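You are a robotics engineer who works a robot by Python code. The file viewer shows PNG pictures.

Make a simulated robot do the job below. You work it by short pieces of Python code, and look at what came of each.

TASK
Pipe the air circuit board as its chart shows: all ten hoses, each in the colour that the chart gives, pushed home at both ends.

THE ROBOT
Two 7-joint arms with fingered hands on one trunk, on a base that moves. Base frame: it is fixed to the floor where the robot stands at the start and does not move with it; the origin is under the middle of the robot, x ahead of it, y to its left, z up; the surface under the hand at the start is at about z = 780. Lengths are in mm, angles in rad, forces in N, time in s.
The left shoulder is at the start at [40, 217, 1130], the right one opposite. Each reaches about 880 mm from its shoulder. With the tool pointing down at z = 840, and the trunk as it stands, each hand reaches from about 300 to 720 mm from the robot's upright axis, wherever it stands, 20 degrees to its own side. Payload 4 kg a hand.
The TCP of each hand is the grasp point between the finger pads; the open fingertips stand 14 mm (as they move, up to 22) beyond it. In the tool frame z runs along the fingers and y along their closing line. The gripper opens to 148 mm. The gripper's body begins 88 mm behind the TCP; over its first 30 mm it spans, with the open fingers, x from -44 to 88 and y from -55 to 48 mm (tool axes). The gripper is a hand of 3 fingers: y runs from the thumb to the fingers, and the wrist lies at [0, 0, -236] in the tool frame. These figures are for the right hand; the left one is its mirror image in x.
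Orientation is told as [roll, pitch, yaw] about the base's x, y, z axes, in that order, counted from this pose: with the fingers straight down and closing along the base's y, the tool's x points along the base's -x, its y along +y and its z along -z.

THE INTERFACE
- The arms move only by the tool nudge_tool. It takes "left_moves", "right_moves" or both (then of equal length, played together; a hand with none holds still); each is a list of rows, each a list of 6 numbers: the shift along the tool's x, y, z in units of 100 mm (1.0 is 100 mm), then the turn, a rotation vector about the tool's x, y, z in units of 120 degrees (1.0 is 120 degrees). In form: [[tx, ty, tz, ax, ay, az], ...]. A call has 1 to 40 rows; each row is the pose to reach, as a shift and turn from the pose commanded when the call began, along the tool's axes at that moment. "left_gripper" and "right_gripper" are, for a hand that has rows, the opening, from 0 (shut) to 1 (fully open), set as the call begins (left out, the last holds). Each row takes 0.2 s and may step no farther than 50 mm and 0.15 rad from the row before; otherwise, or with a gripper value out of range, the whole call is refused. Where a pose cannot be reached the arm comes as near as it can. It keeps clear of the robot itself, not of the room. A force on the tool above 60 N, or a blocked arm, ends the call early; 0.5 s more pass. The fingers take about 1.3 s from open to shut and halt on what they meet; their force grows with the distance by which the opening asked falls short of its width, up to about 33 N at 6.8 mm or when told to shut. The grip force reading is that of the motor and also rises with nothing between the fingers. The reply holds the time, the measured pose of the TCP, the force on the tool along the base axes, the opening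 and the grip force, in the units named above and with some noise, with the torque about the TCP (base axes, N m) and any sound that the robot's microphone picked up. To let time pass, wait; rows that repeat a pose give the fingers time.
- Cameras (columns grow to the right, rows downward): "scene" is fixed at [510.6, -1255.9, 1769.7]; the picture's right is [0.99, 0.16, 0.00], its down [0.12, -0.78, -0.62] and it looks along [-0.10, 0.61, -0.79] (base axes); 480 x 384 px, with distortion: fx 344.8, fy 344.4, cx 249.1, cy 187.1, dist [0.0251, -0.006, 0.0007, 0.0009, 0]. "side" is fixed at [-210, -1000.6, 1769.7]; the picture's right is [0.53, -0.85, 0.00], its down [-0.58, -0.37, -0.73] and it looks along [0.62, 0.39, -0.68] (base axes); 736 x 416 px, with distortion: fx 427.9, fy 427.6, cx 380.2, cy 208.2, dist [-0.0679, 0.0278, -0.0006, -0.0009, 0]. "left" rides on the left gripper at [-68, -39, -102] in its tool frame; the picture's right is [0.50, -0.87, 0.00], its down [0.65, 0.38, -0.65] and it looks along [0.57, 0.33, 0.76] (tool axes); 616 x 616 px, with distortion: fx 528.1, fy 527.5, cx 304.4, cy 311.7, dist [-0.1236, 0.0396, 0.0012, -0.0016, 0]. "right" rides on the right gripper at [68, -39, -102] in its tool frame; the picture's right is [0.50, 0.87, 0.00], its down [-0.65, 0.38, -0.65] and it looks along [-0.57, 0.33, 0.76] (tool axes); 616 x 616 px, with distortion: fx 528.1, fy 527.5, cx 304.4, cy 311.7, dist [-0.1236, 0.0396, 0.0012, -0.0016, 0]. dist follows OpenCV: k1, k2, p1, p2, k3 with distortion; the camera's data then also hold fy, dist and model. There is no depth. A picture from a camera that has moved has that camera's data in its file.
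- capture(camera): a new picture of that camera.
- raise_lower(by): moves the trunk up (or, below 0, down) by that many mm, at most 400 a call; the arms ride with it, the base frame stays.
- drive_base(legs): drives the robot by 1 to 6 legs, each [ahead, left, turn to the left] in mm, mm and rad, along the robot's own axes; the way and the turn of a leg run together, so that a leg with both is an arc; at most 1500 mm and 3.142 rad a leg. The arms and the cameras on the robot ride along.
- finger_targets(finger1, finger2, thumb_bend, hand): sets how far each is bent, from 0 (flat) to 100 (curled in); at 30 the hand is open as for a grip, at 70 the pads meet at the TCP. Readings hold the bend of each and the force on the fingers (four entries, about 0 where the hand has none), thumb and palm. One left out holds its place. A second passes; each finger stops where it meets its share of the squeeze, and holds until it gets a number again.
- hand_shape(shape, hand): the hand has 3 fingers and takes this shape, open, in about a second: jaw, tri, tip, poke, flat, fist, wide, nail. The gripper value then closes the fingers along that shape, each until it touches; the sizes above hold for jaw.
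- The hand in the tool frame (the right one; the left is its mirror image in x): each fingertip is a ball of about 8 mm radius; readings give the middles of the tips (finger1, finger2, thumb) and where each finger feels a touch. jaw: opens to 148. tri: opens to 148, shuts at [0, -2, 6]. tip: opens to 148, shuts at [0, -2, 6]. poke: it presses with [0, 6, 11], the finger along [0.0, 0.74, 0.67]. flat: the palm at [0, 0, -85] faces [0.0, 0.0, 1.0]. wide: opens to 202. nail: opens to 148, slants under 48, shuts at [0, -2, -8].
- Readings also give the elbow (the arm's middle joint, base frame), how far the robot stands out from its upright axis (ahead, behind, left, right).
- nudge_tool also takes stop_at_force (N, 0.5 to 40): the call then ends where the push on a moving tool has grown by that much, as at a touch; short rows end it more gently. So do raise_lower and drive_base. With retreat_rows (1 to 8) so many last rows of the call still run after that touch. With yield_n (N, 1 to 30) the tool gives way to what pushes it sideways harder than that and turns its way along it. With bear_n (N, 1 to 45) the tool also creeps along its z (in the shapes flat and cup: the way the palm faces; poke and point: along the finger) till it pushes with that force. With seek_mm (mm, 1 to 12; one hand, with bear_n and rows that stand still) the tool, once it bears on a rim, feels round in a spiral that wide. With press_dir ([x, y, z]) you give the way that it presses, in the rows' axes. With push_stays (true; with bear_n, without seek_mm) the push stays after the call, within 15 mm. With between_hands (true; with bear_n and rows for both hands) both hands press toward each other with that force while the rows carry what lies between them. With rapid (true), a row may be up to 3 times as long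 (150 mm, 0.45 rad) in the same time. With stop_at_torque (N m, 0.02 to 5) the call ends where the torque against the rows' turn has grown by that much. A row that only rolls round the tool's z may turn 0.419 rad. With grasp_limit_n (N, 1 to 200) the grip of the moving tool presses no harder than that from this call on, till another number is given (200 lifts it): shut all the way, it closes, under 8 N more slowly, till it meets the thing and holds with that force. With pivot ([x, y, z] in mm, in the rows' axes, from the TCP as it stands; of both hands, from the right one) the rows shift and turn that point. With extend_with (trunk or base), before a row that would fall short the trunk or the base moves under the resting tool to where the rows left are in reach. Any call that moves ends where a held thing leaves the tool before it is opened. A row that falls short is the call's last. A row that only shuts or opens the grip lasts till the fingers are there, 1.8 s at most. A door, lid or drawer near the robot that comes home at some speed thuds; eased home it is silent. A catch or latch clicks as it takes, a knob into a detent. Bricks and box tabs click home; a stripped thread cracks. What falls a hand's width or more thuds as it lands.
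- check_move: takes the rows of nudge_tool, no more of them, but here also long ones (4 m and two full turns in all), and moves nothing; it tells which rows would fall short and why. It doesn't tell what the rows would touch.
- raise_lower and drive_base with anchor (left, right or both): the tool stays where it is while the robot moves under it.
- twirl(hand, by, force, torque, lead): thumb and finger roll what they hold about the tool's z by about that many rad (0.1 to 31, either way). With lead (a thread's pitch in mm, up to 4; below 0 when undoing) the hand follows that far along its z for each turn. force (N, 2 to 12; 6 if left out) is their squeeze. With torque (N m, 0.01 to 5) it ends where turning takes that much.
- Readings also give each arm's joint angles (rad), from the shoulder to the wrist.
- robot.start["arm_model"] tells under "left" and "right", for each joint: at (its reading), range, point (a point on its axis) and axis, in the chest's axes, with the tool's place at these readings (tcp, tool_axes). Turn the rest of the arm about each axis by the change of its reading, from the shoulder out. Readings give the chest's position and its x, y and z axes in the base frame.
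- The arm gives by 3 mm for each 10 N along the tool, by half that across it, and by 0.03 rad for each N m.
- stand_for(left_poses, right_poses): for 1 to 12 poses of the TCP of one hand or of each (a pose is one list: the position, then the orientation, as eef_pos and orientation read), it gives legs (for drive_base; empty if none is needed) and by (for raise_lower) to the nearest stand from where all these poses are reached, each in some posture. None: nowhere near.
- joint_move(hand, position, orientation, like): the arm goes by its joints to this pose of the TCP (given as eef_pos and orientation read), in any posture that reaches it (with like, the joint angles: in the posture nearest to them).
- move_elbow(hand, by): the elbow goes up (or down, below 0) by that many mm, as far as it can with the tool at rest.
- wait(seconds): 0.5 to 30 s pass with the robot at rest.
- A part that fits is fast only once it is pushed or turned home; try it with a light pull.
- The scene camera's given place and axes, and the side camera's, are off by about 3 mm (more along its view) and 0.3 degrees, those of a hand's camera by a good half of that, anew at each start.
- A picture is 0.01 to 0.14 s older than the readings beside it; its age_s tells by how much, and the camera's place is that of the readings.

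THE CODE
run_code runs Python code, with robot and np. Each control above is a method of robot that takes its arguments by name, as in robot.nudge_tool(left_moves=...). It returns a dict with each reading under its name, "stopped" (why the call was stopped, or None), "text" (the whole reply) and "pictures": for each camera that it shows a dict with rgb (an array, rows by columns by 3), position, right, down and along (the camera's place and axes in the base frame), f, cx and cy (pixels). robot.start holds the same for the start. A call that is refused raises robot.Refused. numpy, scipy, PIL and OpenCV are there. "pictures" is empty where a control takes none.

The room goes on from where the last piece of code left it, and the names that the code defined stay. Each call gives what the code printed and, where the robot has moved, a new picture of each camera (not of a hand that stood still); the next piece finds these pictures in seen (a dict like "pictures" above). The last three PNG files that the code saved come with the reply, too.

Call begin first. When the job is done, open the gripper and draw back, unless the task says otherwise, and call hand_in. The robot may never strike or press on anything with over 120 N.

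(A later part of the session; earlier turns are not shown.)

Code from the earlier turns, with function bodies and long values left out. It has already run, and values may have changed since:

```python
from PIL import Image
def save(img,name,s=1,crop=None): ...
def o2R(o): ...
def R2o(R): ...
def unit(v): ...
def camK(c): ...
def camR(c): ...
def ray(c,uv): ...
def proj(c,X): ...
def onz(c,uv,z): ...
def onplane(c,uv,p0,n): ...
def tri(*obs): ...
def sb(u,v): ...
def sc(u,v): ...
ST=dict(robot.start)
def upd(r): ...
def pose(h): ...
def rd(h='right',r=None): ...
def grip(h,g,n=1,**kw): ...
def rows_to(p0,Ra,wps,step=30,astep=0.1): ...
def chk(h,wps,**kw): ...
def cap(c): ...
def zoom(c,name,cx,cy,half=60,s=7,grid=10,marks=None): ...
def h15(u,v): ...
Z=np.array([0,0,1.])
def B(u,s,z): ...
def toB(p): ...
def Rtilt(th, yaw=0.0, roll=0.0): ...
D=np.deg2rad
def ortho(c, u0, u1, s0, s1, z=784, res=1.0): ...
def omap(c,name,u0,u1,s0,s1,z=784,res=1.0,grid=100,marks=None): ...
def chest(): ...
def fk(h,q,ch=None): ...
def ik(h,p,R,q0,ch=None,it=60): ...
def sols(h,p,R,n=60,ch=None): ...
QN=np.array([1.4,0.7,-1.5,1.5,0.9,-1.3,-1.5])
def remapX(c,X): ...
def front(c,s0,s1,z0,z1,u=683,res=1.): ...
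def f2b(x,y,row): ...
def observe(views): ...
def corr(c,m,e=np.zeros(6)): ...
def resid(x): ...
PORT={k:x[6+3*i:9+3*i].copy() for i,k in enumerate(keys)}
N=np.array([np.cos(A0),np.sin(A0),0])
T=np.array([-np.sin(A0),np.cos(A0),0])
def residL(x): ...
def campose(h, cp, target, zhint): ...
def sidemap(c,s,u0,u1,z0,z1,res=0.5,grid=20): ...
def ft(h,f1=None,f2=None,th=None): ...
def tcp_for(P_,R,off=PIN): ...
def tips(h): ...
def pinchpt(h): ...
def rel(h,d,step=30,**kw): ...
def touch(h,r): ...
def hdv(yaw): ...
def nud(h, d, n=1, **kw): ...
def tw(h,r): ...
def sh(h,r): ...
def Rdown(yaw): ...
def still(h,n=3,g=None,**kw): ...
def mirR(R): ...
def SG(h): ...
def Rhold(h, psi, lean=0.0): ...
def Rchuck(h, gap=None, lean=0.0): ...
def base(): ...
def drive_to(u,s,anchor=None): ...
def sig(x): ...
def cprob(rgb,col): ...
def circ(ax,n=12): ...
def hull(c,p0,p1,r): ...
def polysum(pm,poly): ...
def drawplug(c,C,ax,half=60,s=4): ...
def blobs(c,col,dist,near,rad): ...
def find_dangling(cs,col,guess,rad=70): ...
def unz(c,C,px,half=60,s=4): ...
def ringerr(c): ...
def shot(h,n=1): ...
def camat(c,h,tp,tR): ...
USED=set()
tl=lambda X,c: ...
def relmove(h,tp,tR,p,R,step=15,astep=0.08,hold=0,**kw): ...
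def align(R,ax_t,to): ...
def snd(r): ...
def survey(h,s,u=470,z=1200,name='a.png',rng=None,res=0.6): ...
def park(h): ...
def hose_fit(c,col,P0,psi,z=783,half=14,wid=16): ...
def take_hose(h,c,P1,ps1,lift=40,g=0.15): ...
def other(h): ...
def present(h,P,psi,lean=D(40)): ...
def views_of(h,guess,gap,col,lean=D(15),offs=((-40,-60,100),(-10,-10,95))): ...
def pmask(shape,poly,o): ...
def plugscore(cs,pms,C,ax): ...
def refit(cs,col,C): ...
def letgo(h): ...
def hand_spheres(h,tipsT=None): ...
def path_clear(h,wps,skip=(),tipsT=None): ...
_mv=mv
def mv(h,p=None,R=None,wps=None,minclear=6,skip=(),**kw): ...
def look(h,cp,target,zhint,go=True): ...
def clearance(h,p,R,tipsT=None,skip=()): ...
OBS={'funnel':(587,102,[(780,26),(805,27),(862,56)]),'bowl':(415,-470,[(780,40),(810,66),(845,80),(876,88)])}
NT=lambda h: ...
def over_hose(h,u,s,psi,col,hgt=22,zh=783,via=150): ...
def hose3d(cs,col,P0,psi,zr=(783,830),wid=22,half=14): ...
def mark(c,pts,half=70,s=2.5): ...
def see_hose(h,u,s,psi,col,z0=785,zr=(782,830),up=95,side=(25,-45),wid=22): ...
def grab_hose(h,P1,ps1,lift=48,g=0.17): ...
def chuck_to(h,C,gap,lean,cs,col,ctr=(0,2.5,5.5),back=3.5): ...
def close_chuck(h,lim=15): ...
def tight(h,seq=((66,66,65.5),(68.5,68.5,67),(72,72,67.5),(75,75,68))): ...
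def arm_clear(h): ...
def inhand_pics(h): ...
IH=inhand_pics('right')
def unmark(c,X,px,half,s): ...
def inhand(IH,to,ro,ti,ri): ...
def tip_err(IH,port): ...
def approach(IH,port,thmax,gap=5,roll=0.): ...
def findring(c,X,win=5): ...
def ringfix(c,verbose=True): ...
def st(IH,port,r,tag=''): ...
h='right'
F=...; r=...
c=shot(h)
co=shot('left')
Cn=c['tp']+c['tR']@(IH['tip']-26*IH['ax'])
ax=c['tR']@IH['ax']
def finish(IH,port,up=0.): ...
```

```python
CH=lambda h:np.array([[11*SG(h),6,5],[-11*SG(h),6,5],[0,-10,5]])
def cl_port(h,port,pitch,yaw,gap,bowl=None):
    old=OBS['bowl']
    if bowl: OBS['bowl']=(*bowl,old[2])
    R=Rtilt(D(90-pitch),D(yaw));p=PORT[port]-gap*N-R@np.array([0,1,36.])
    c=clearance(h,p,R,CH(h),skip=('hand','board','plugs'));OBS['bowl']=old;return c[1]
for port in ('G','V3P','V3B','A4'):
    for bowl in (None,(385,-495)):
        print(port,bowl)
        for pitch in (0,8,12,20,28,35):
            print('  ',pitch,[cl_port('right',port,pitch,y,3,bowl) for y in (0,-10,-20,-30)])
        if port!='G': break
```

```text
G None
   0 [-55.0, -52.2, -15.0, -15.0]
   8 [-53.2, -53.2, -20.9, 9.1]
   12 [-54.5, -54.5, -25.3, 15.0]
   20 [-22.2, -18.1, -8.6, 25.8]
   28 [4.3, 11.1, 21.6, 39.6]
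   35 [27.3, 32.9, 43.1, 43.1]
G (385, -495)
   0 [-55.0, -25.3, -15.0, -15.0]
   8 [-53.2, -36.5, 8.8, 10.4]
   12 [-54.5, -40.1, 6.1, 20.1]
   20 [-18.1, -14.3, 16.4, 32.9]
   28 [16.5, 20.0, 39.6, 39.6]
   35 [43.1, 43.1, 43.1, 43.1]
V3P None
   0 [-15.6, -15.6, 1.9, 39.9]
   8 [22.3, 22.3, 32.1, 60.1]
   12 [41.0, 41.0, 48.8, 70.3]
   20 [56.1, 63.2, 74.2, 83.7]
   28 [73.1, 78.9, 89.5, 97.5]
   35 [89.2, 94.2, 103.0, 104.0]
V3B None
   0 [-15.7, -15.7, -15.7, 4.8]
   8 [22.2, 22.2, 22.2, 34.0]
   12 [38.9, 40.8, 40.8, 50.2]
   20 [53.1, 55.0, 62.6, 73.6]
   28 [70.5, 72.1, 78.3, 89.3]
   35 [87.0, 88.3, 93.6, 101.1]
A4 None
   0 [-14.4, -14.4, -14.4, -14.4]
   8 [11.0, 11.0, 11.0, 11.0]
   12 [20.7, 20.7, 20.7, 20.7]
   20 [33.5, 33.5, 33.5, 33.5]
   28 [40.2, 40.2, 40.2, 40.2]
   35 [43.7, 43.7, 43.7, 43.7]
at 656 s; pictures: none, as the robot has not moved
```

```python
park('right');park('left')
drive_to(-60,-560)
cp_=survey('right',-700,u=470,z=1120,name=None)
omap(cp_,'a.png',290,660,-900,-480,z=786,res=0.4,grid=50)
if look('right',B(420,-760,1130),B(740,-760,890),unit(N+0.0*Z+0.8*T)):
    upd(robot.wait(seconds=0.5));c=shot('right')
    e=unit(np.array([0.5,0,0.87]));a=np.arange(330,-30,-0.5);b=np.arange(-500,-1020,-0.5)
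    Aa,Bb=np.meshgrid(a,b,indexing='ij')
    Image.fromarray(remapX(c,(645+Aa*e[0])[...,None]*N+Bb[...,None]*T+(782+Aa*e[2])[...,None]*Z)).save('b.png')
```

```text
MV left stopped: None err 4.2 0.005 at [ 463.4  -16.3 1081.1]
base (array([ -61.721, -560.589]), np.float64(-0.0074541972271227885)) None
look tcp [ 526. -754. 1056.] ('table', 143.4) every row is in reach
at 672 s; pictures: scene, right, left, side, a.png, b.png
```

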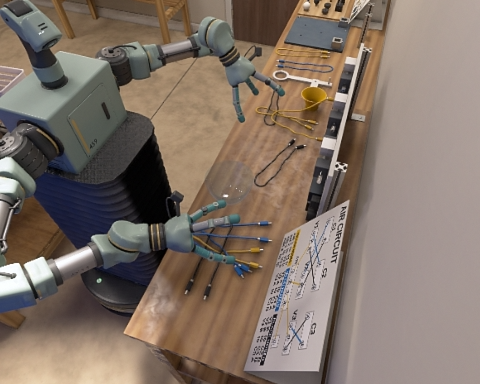

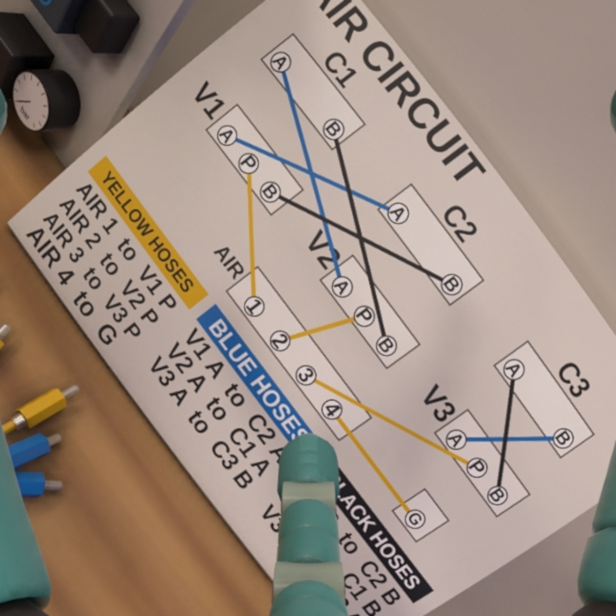

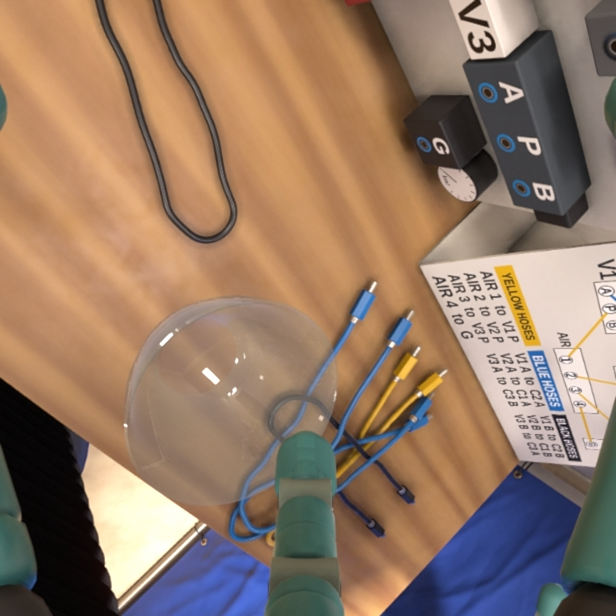

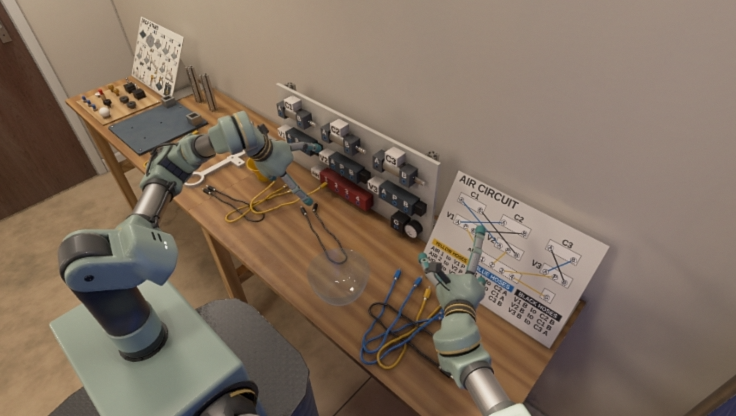

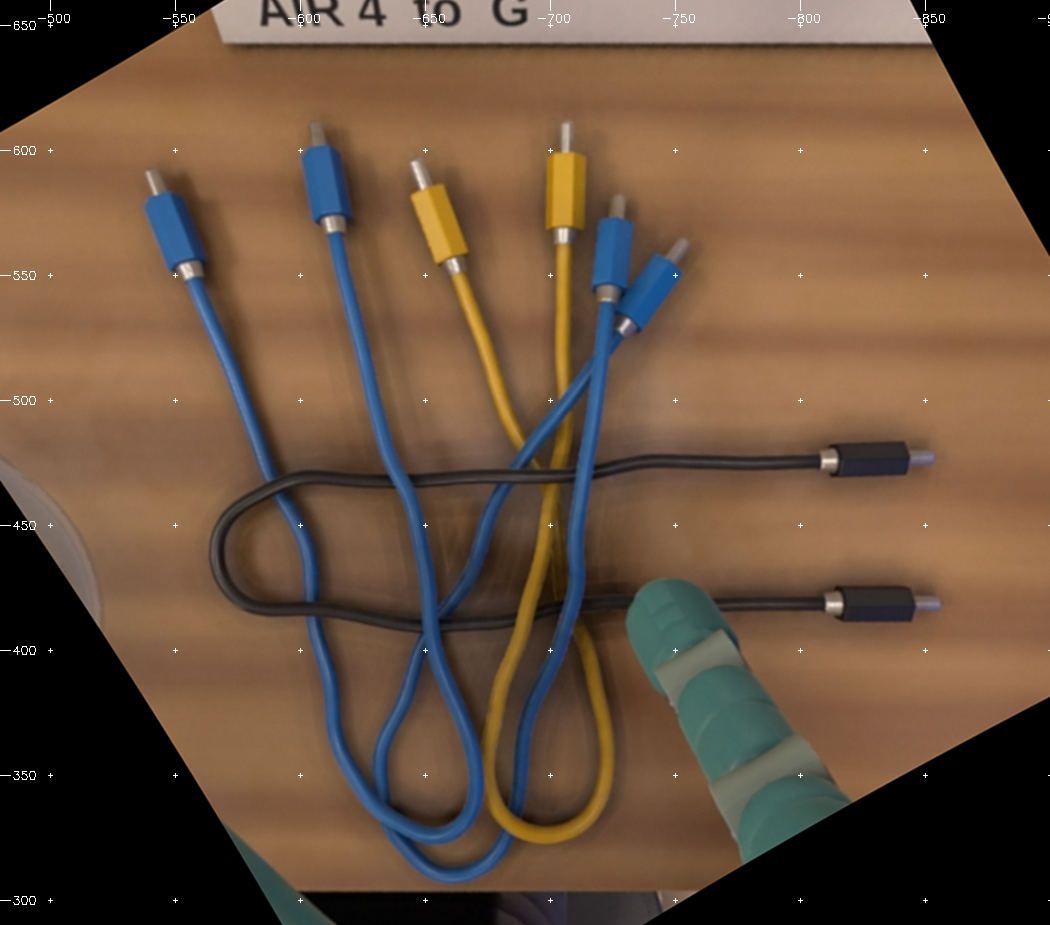

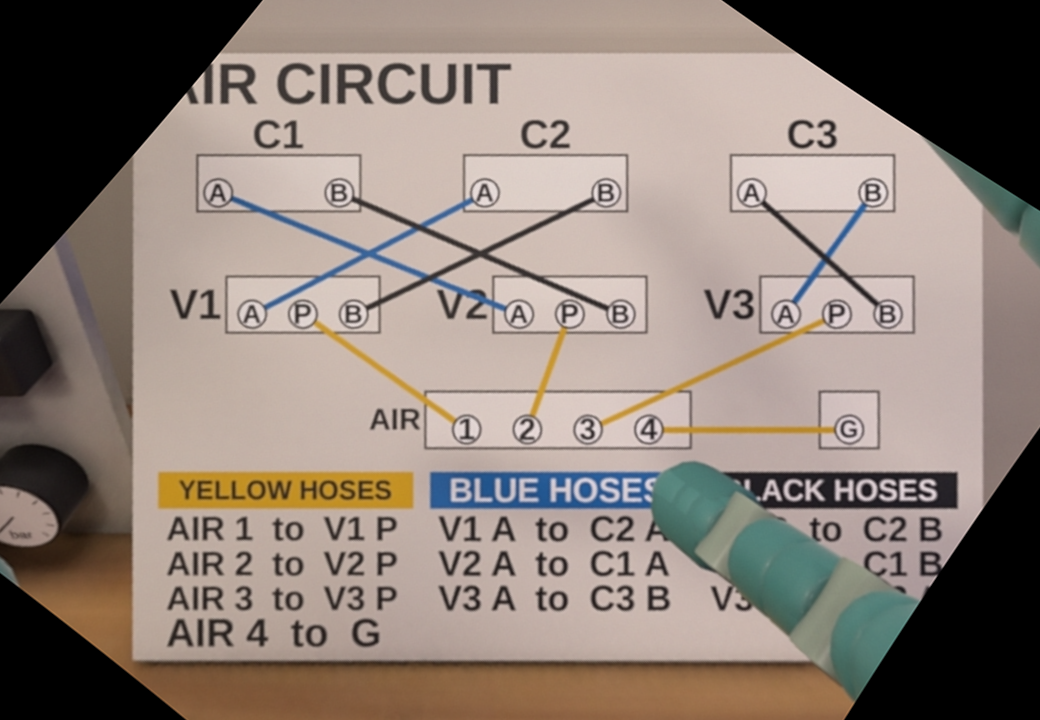

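```python
COL='k'
mv('right',B(450,-780,1020),Rdown(D(0)))
print(chk('right',[(B(419,-778,900),Rhold('right',D(-90))),(B(419,-778,780),Rhold('right',D(-90))),(B(450,-930,800),Rhold('right',D(-85))),(B(580,-950,800),Rhold('right',D(-30)))])[:200])
mv('right',B(419,-778,930),Rhold('right',D(-90)))
upd(robot.hand_shape(shape='nail',hand='right'))
grab_hose('right',B(419,-778,783.5),D(-90),lift=12)
mv('right',B(435,-870,795),step=8,minclear=3)
print(ST['right_gripper_width'])
```

```text
MV right stopped: None err 58.7 1.725 at [ 367.2 -836.6 1044.7]
right hand would fall short: row 16, 17, 18, 19, 20, 21, 22 (row 16: joint 7 at its end (1 is at the shoulder); short by 17.0 mm and 0.122 rad; another posture of the arm reaches the last pose; with e
fine [ 1.2  0.  -0. ] 0.66
shut w 6.5 [73.0, 73.0, 62.0] z 781.1
lifted w 6.5 None []
6.5
at 691 s; pictures: scene, right, side
```

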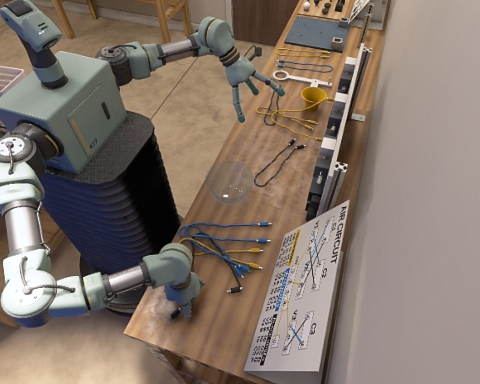

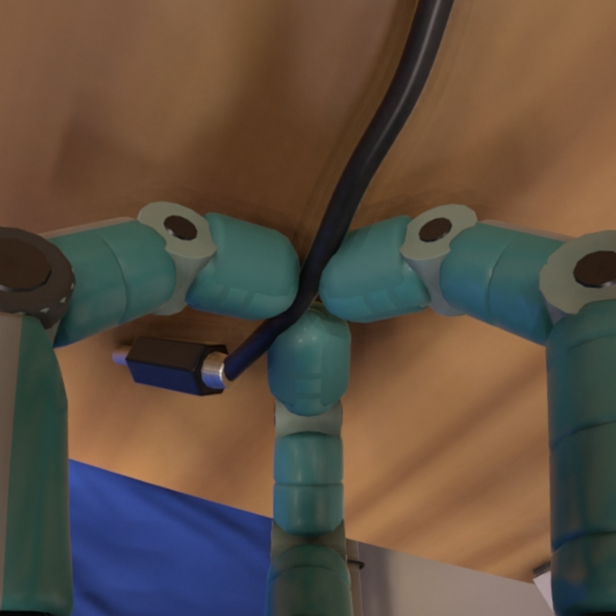

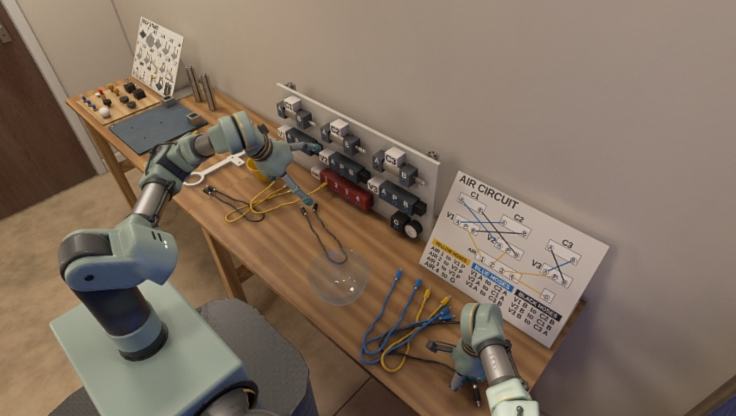

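```python
print(ST['right_joint angles'])
def mv(h,p=None,R=None,wps=None,minclear=6,skip=(),**kw):
    p0,Ra=pose(h)
    if wps is None: wps=[(p0 if p is None else np.array(p,float), Ra if R is None else R)]
    w=path_clear(h,wps,skip)
    assert w[1]>=minclear,('too close',h,w)
    t=chk(h,wps).split('\n')[0]
    assert 'every row' in t,t
    return _mv(h,wps=wps,**kw)
mv('right',B(470,-925,797),Rhold('right',D(-70)),step=8,minclear=3)
print(ST['right_joint angles'])
```

```text
[1.396, 0.906, -1.632, 1.707, -2.208, 1.658, -2.841]
Traceback (most recent call last):
  File "code83", line 11, in <module>
    mv('right',B(470,-925,797),Rhold('right',D(-70)),step=8,minclear=3)
    ~~^^^^^^^^^^^^^^^^^^^^^^^^^^^^^^^^^^^^^^^^^^^^^^^^^^^^^^^^^^^^^^^^^
  File "code83", line 9, in mv
    assert 'every row' in t,t
           ^^^^^^^^^^^^^^^^
AssertionError: right hand would fall short: row 2, 3 (row 2: joint 7 at its end (1 is at the shoulder); short by 7.0 mm and 0.035 rad; another posture of the arm reaches the last pose; with extend_with the robot looks for a place from which the rows are in reach)
at 691 s; pictures: scene, side
```

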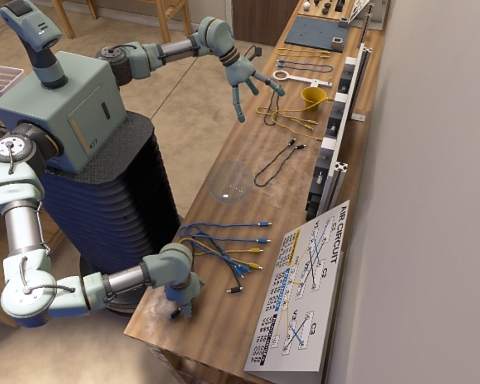

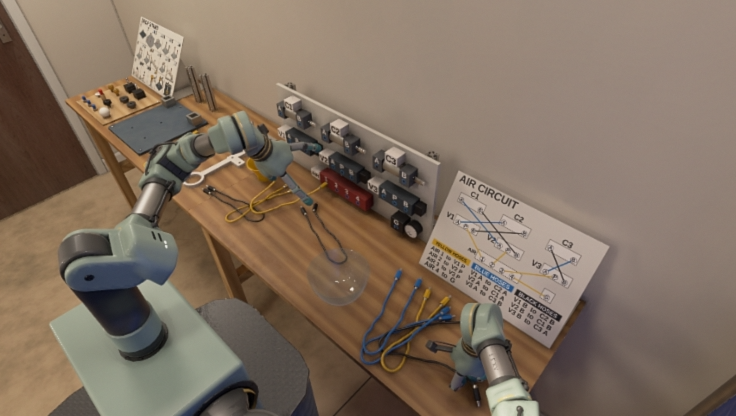

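```python
mv('right',B(450,-945,797),Rhold('right',D(-95)),step=8,minclear=3)
print(ST['right_joint angles'],ST['right_gripper_width'])
Image.fromarray(np.hstack([omap(cap(k),None,280,660,-1030,-520,z=785,res=0.85,grid=50) for k in ('scene','side')])).save('a.png')
```

```text
[1.412, 0.976, -1.639, 1.534, -2.147, 1.639, -2.99] 6.4
at 693 s; pictures: scene, right, side, a.png
```

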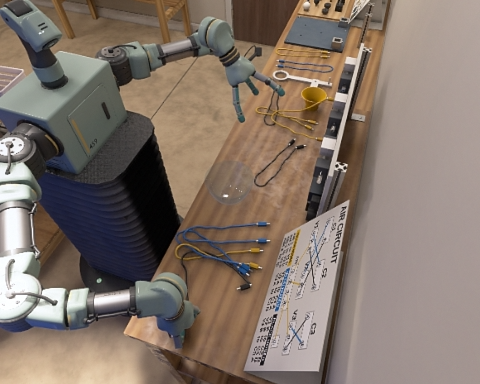

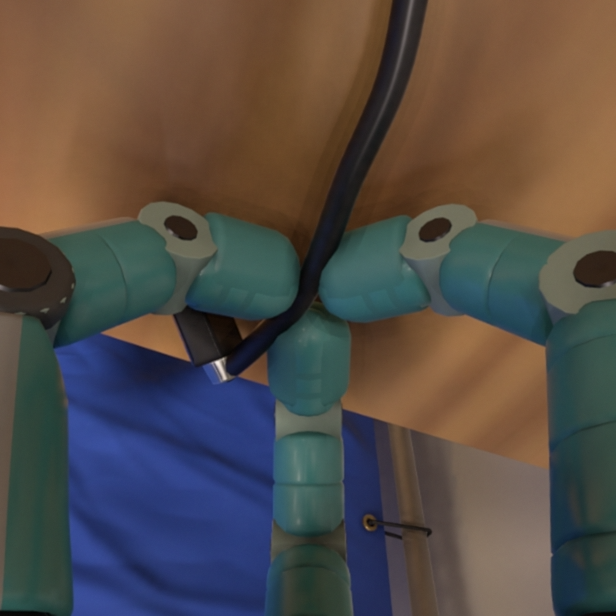

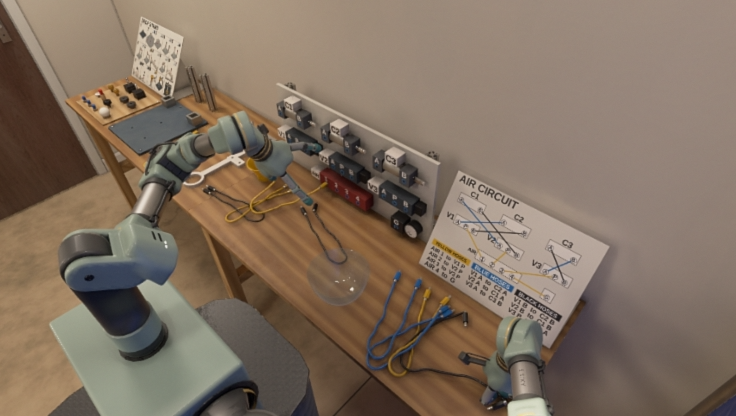

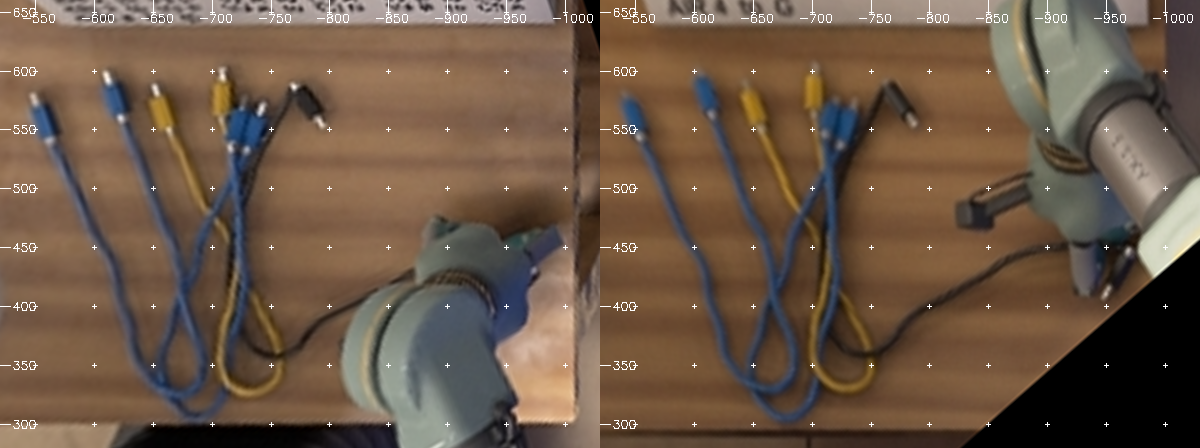

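```python
mv('right',B(520,-965,799),Rhold('right',D(-100)),step=8,minclear=3)
mv('right',B(560,-965,830),Rhold('right',D(-100)),step=8,minclear=3)
print(ST['right_joint angles'],ST['right_gripper_width'])
Image.fromarray(np.hstack([omap(cap(k),None,280,660,-1030,-520,z=785,res=0.85,grid=50) for k in ('scene','side')])).save('a.png')
```

```text
Traceback (most recent call last):
  File "code85", line 2, in <module>
    mv('right',B(520,-965,799),Rhold('right',D(-100)),step=8,minclear=3)
    ~~^^^^^^^^^^^^^^^^^^^^^^^^^^^^^^^^^^^^^^^^^^^^^^^^^^^^^^^^^^^^^^^^^^
  File "code83", line 9, in mv
    assert 'every row' in t,t
           ^^^^^^^^^^^^^^^^
AssertionError: right hand would fall short: row 2 (row 2: joint 7 at its end (1 is at the shoulder); short by 17.0 mm and 0.017 rad; another posture of the arm reaches the last pose; with extend_with the robot looks for a place from which the rows are in reach)
at 693 s; pictures: scene, side
```

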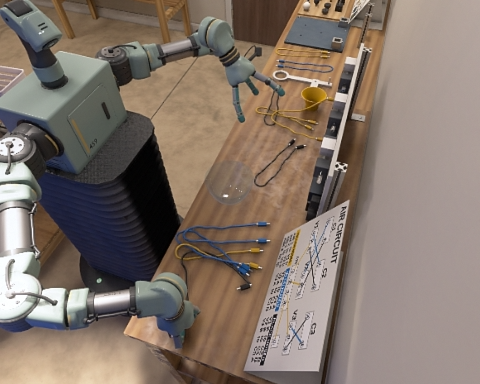

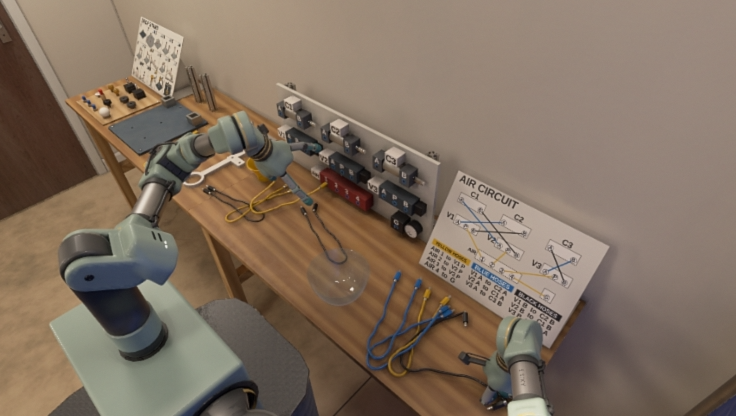

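```python
mv('right',B(455,-925,789),Rhold('right',D(-100)),step=6,minclear=2)
grip('right',0.3,4)
mv('right',B(450,-900,900),Rhold('right',D(-105)),step=20,minclear=2)
mv('right',B(430,-820,1080),Rhold('right',D(-105)))
def repose(h,p,R):
    q,ok=ik(h,p,R,QN);assert ok
    r=upd(robot.joint_move(hand=h,position=list(p),orientation=list(R2o(R)),like=list(q)));print(ST[h+'_joint angles'],r['stopped'])
repose('right',B(430,-820,1100),Rdown(D(20)))
cp_=survey('right',-780,u=470,z=1150,name=None)
omap(cp_,'a.png',290,660,-1010,-520,z=786,res=0.5,grid=50);
```

```text
[2.091, 0.754, -1.712, 1.604, 2.737, -2.208, -0.283] None
at 715 s; pictures: scene, right, side, a.png
```

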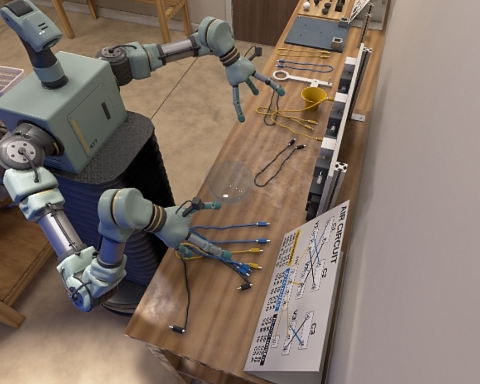

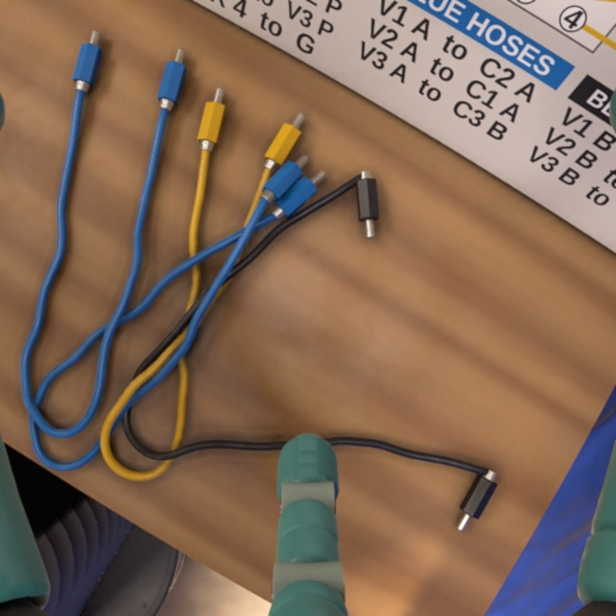

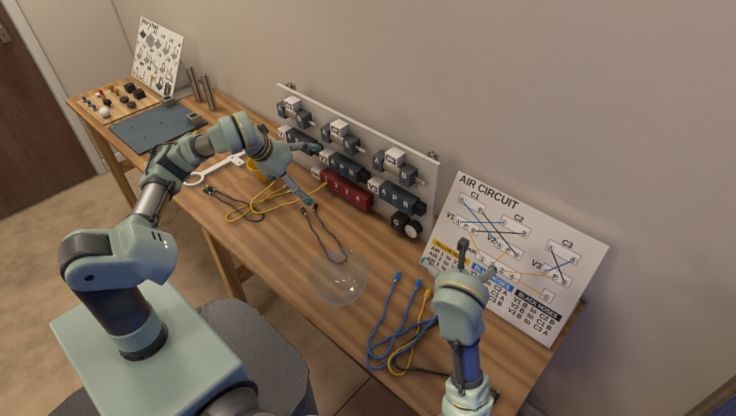

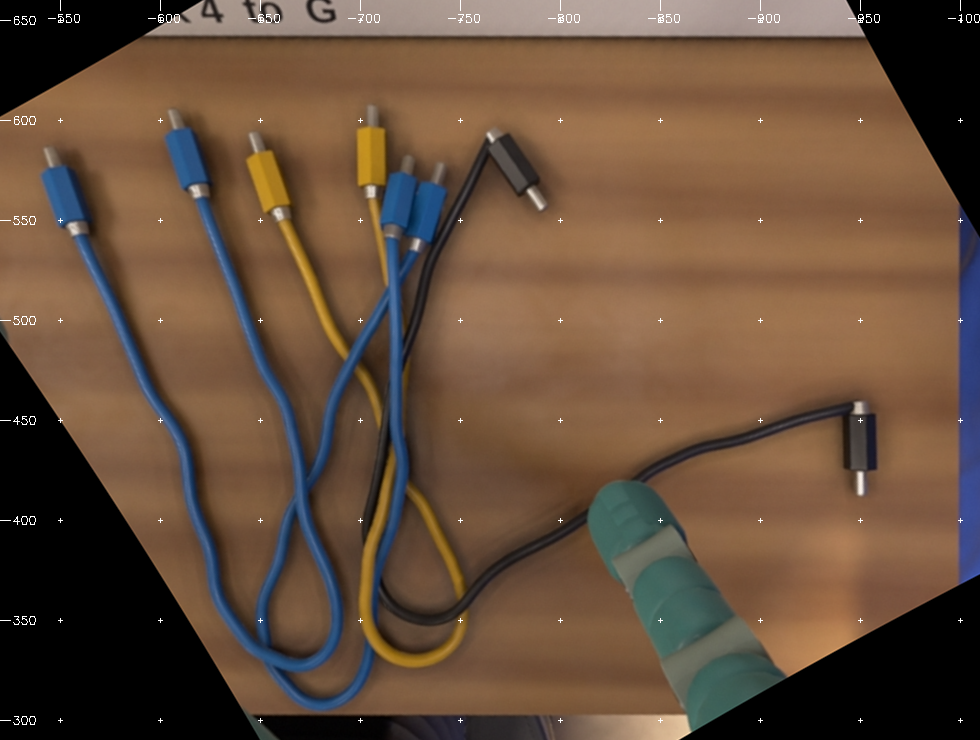

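```python
park('right')
drive_to(-60,-780)
COL='y'
P1,ps1,pit,q=see_hose('left',398,-740,D(32),'y',z0=785,zr=(782,800),wid=10)
```

```text
base (array([ -62.107, -779.076]), np.float64(-0.012454197227122793)) None
hose [ 396.5 -737.6  781.4] psi 29 pitch 6 q 0.43
at 730 s; pictures: scene, right, left, side, a.png
```

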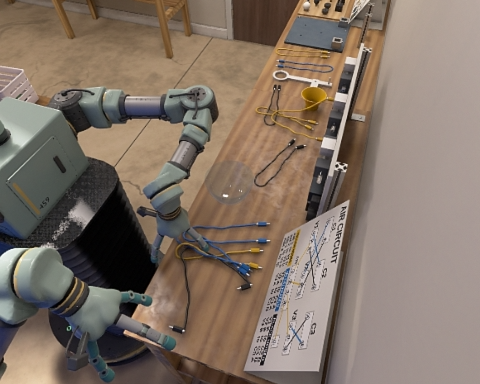

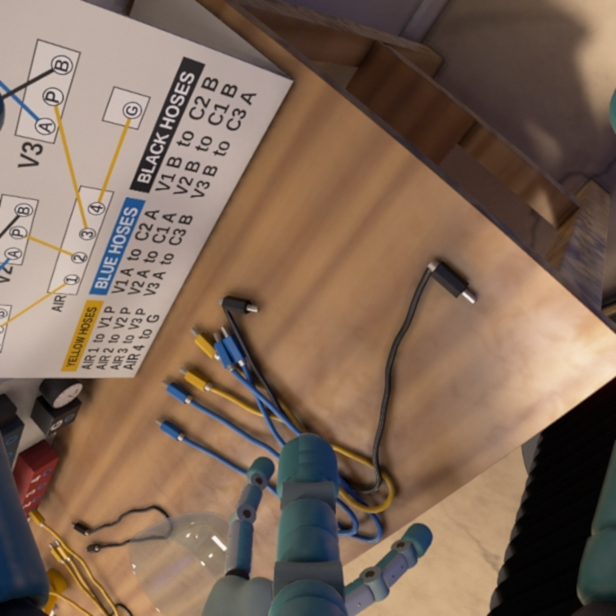

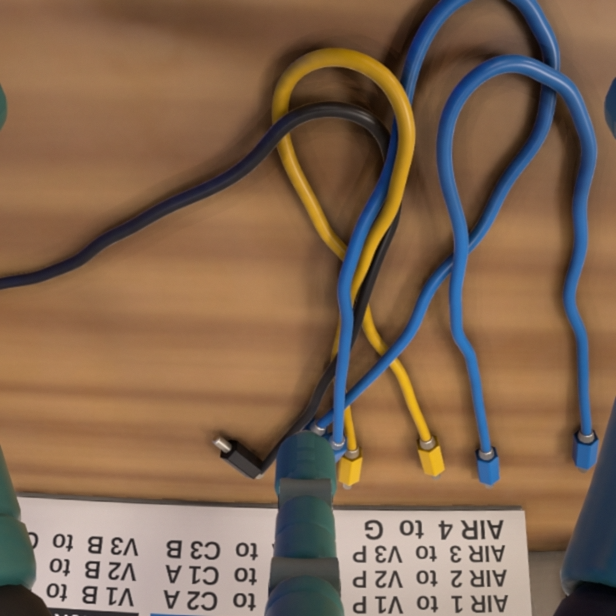

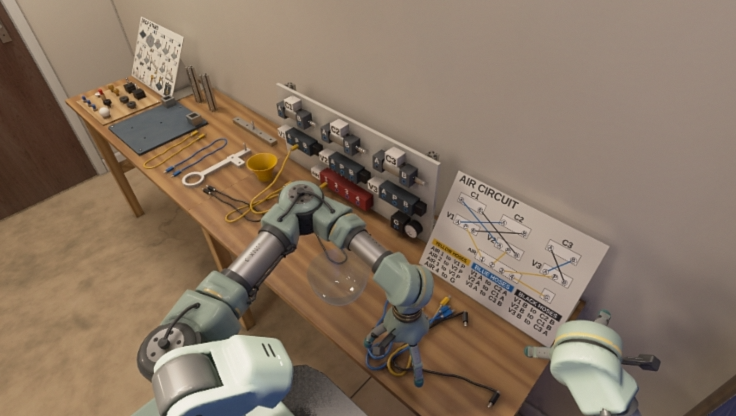

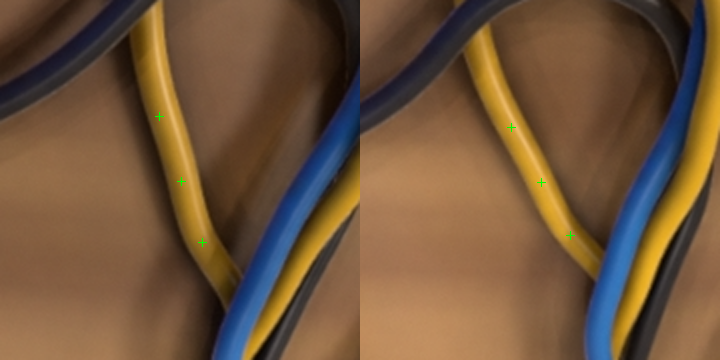

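```python
P1,ps1,pit,q=see_hose('left',330,-727,D(-90),'y',z0=787,zr=(782,805),wid=10)
```

```text
hose [ 332.2 -727.   788.6] psi -99 pitch -30 q 0.45
at 737 s; pictures: scene, left, side, a.png
```

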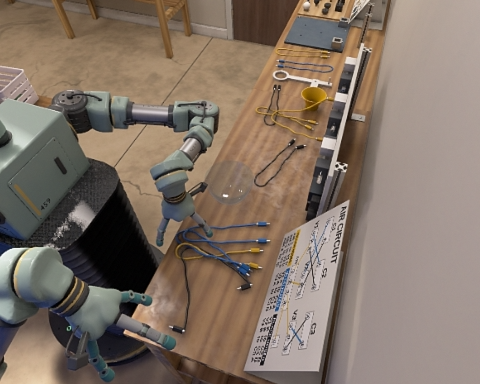

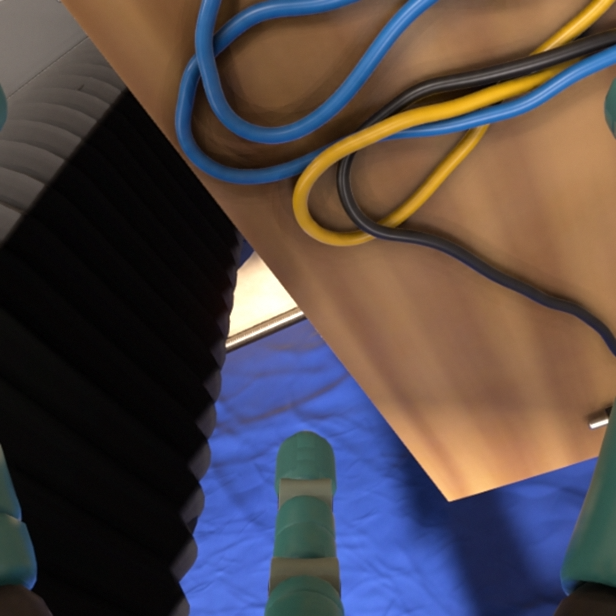

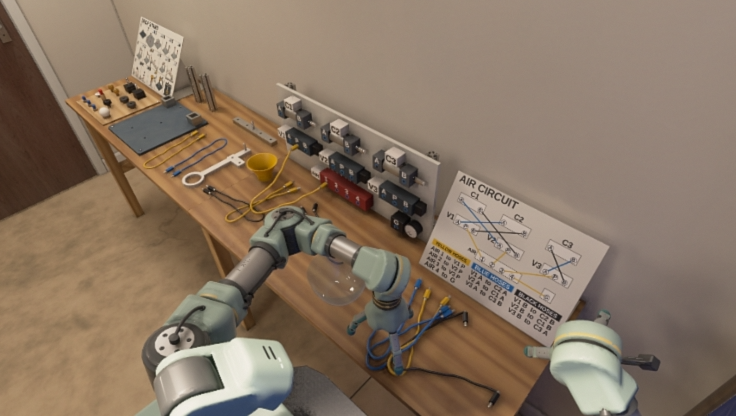

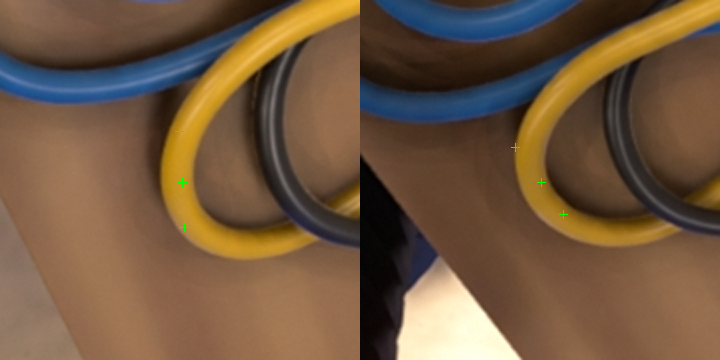

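```python
mv('left',B(400,-600,1000),Rtilt(D(10)));park('left')
COL='k'
mv('right',B(420,-900,1000),Rdown(D(10)))
P1,ps1,pit,q=see_hose('right',412,-822,D(-55),'k',z0=783,zr=(781,795),wid=15)
grab_hose('right',P1,ps1,lift=24)
mv('right',B(470,-900,860),Rhold('right',D(-55)),step=8)
mv('right',B(520,-940,960),Rhold('right',D(-45)),step=8)
upd(robot.wait(seconds=1));print(ST['right_joint angles'],ST['right_gripper_width'])
save(cap('side')['rgb'],'a.png',3,(330,240,560,416))
```

```text
hose [ 408.6 -824.3  788.7] psi -59 pitch -1 q 0.4
fine [-1.  -0.6 -0. ] 0.53
None
shut w 0.3 [74.0, 74.0, 63.0] z 784.1
lifted w 0.3 None []
[1.815, 0.445, -1.766, 1.333, 2.396, -1.857, 0.658] 0.3
at 767 s; pictures: scene, right, left, side, a.png
```

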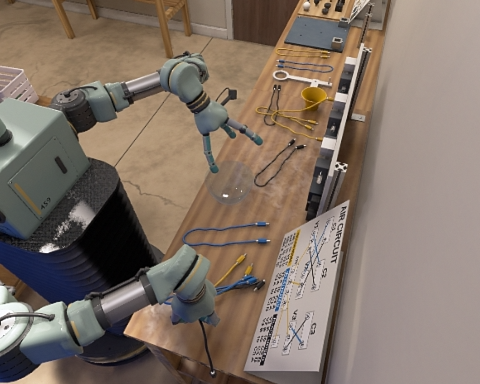

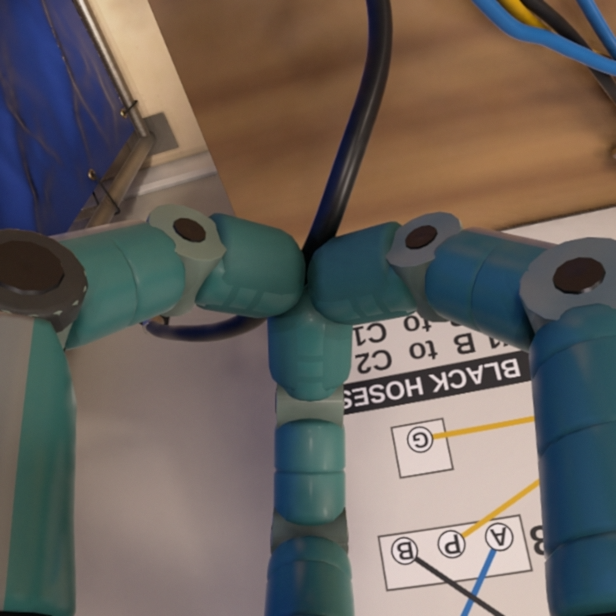

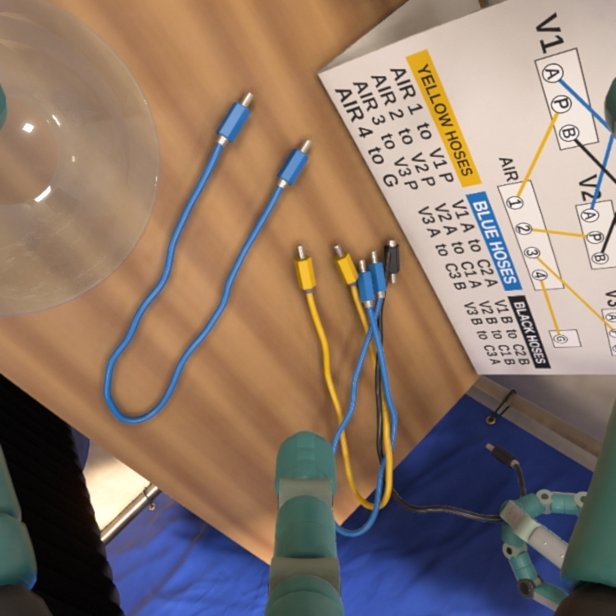

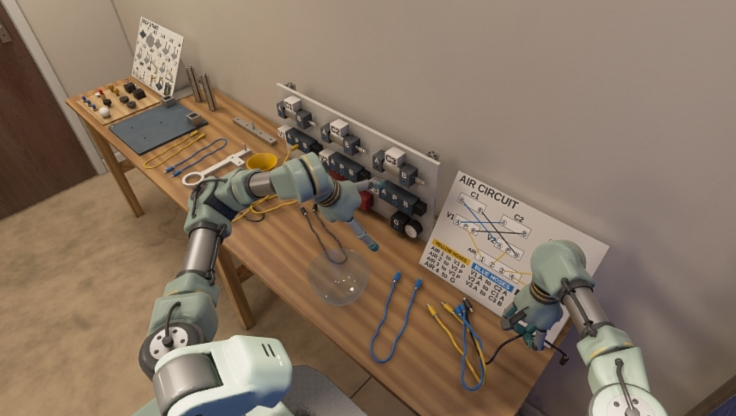

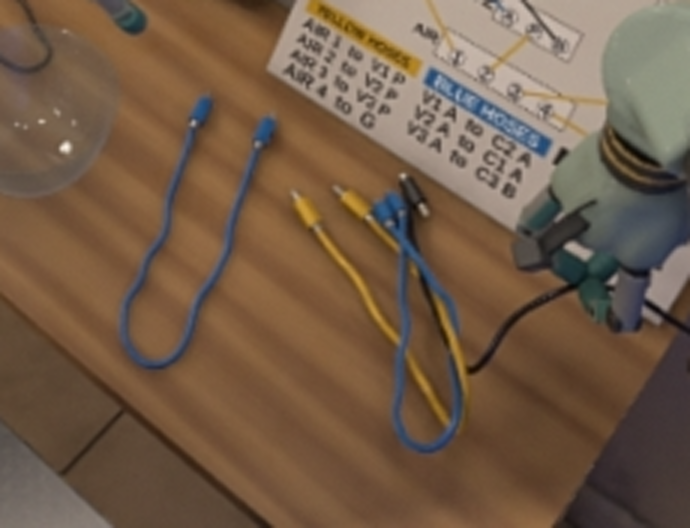

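```python
cl=shot('left');sd=cap('side')
def s3(p): return (330+(p[0]+.5)/3-.5,240+(p[1]+.5)/3-.5)
print('plug a',toB(onz(cl,(310,293),787)),'hose',toB(onz(cl,(327,370),790)),toB(onz(cl,(336,410),795)))
print('cross',[toB(tri((cl,(342,432)),(sd,s3((400,345))))[0]),tri((cl,(342,432)),(sd,s3((400,345))))[1]],'U',toB(tri((cl,(368,508)),(sd,s3((455,427))))[0]))
Image.fromarray(omap(cl,None,300,660,-1000,-520,z=790,res=0.6,grid=50)).save('a.png')
```

```text
plug a [ 526.78  -720.969  787.   ] hose [ 493.521 -800.793  790.   ] [ 473.823 -844.574  795.   ]
cross [array([ 459.925, -838.979,  827.061]), [0.95, 0.95]] U [ 422.182 -913.04   854.831]
at 767 s; pictures: a.png
```

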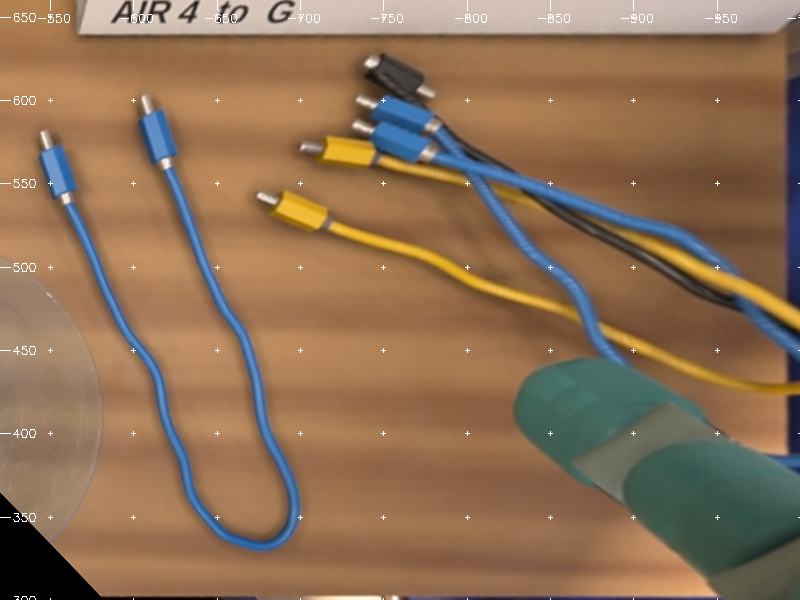

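```python
mv('right',B(520,-950,955),Rhold('right',D(-60),D(-30)),step=10,astep=0.06)
COL='y'
P1,ps1,pit,q=see_hose('left',487,-792,D(-120),'y',z0=806,zr=(790,835),wid=20)
```

```text
hose [ 497.2 -797.9  790.2] psi -117 pitch -14 q 0.53
at 775 s; pictures: scene, right, left, side, a.png
```

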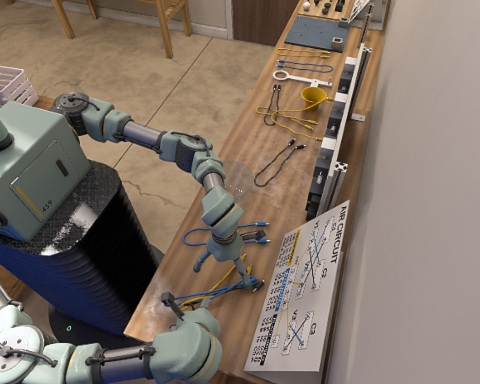

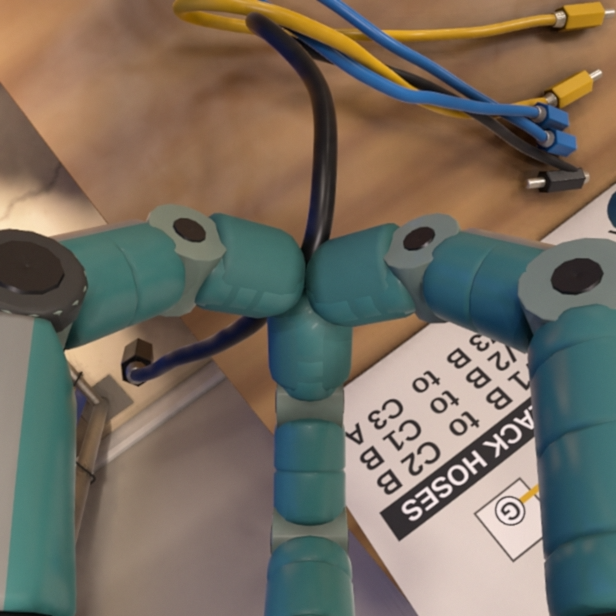

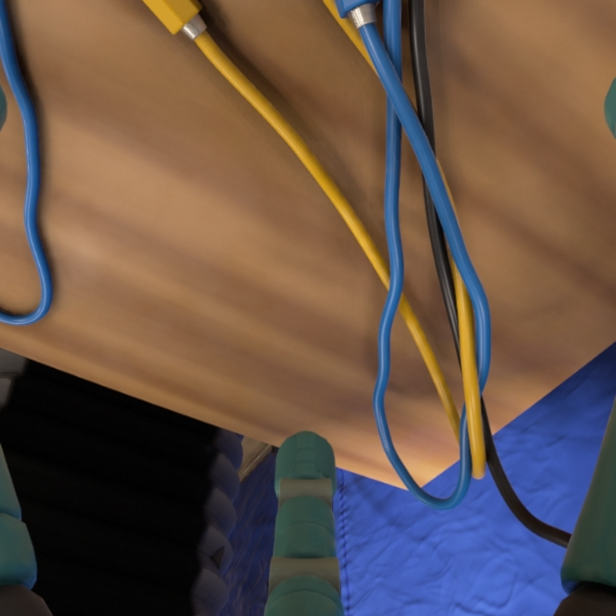

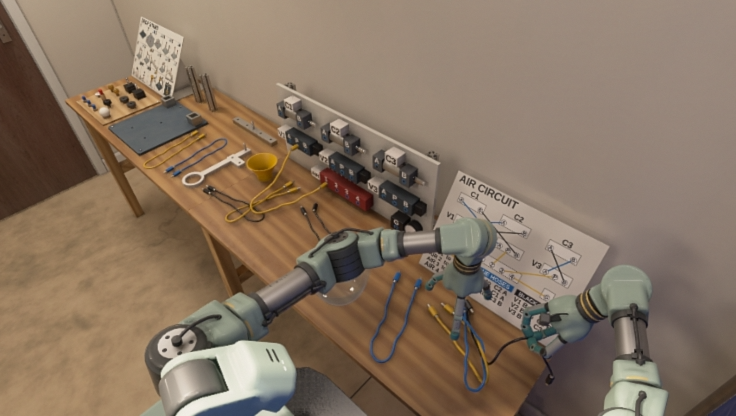

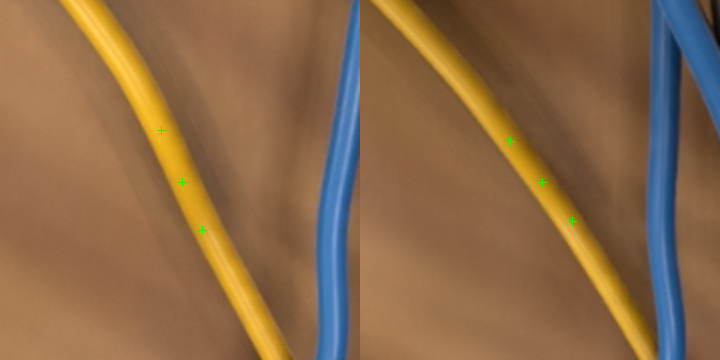

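```python
grab_hose('left',P1,ps1,lift=24)
mv('left',B(480,-700,840),step=8)
mv('left',B(480,-620,900),step=8)
upd(robot.wait(seconds=0.5));rd('left');rd('right')
save(cap('side')['rgb'],'a.png',3,(330,240,560,416))
```

```text
fine [ 0.  0. -0.] 0.05
stopped in row 4 (left hand): the force on the tool changed by as much as was asked; the commanded pose now lies on the row's line, as far along as the tool got
shut w 10.3 [72.0, 73.0, 61.0] z 787.2
lifted w 10.1 None []
t=791.3 left p=[371.2, -692.1, 900.2] o=[-0.005, -0.006, 0.933] F=[-0.2, -1.4, 0.0] T=[0.04, 0.02, 0.03] w=9.8 gf=4.7 ff=[0.0, 0.0, 0.1, 0.0, 0.1, 0.0] stop=None
t=791.3 right p=[355.3, -1023.7, 954.2] o=[-0.002, 0.525, -1.206] F=[1.0, 2.1, 0.1] T=[-0.01, -0.01, -0.01] w=0.3 gf=5.1 ff=[0.1, 0.0, 0.1, 0.0, 0.0, 0.0] stop=None
at 791 s; pictures: scene, left, side, a.png
```

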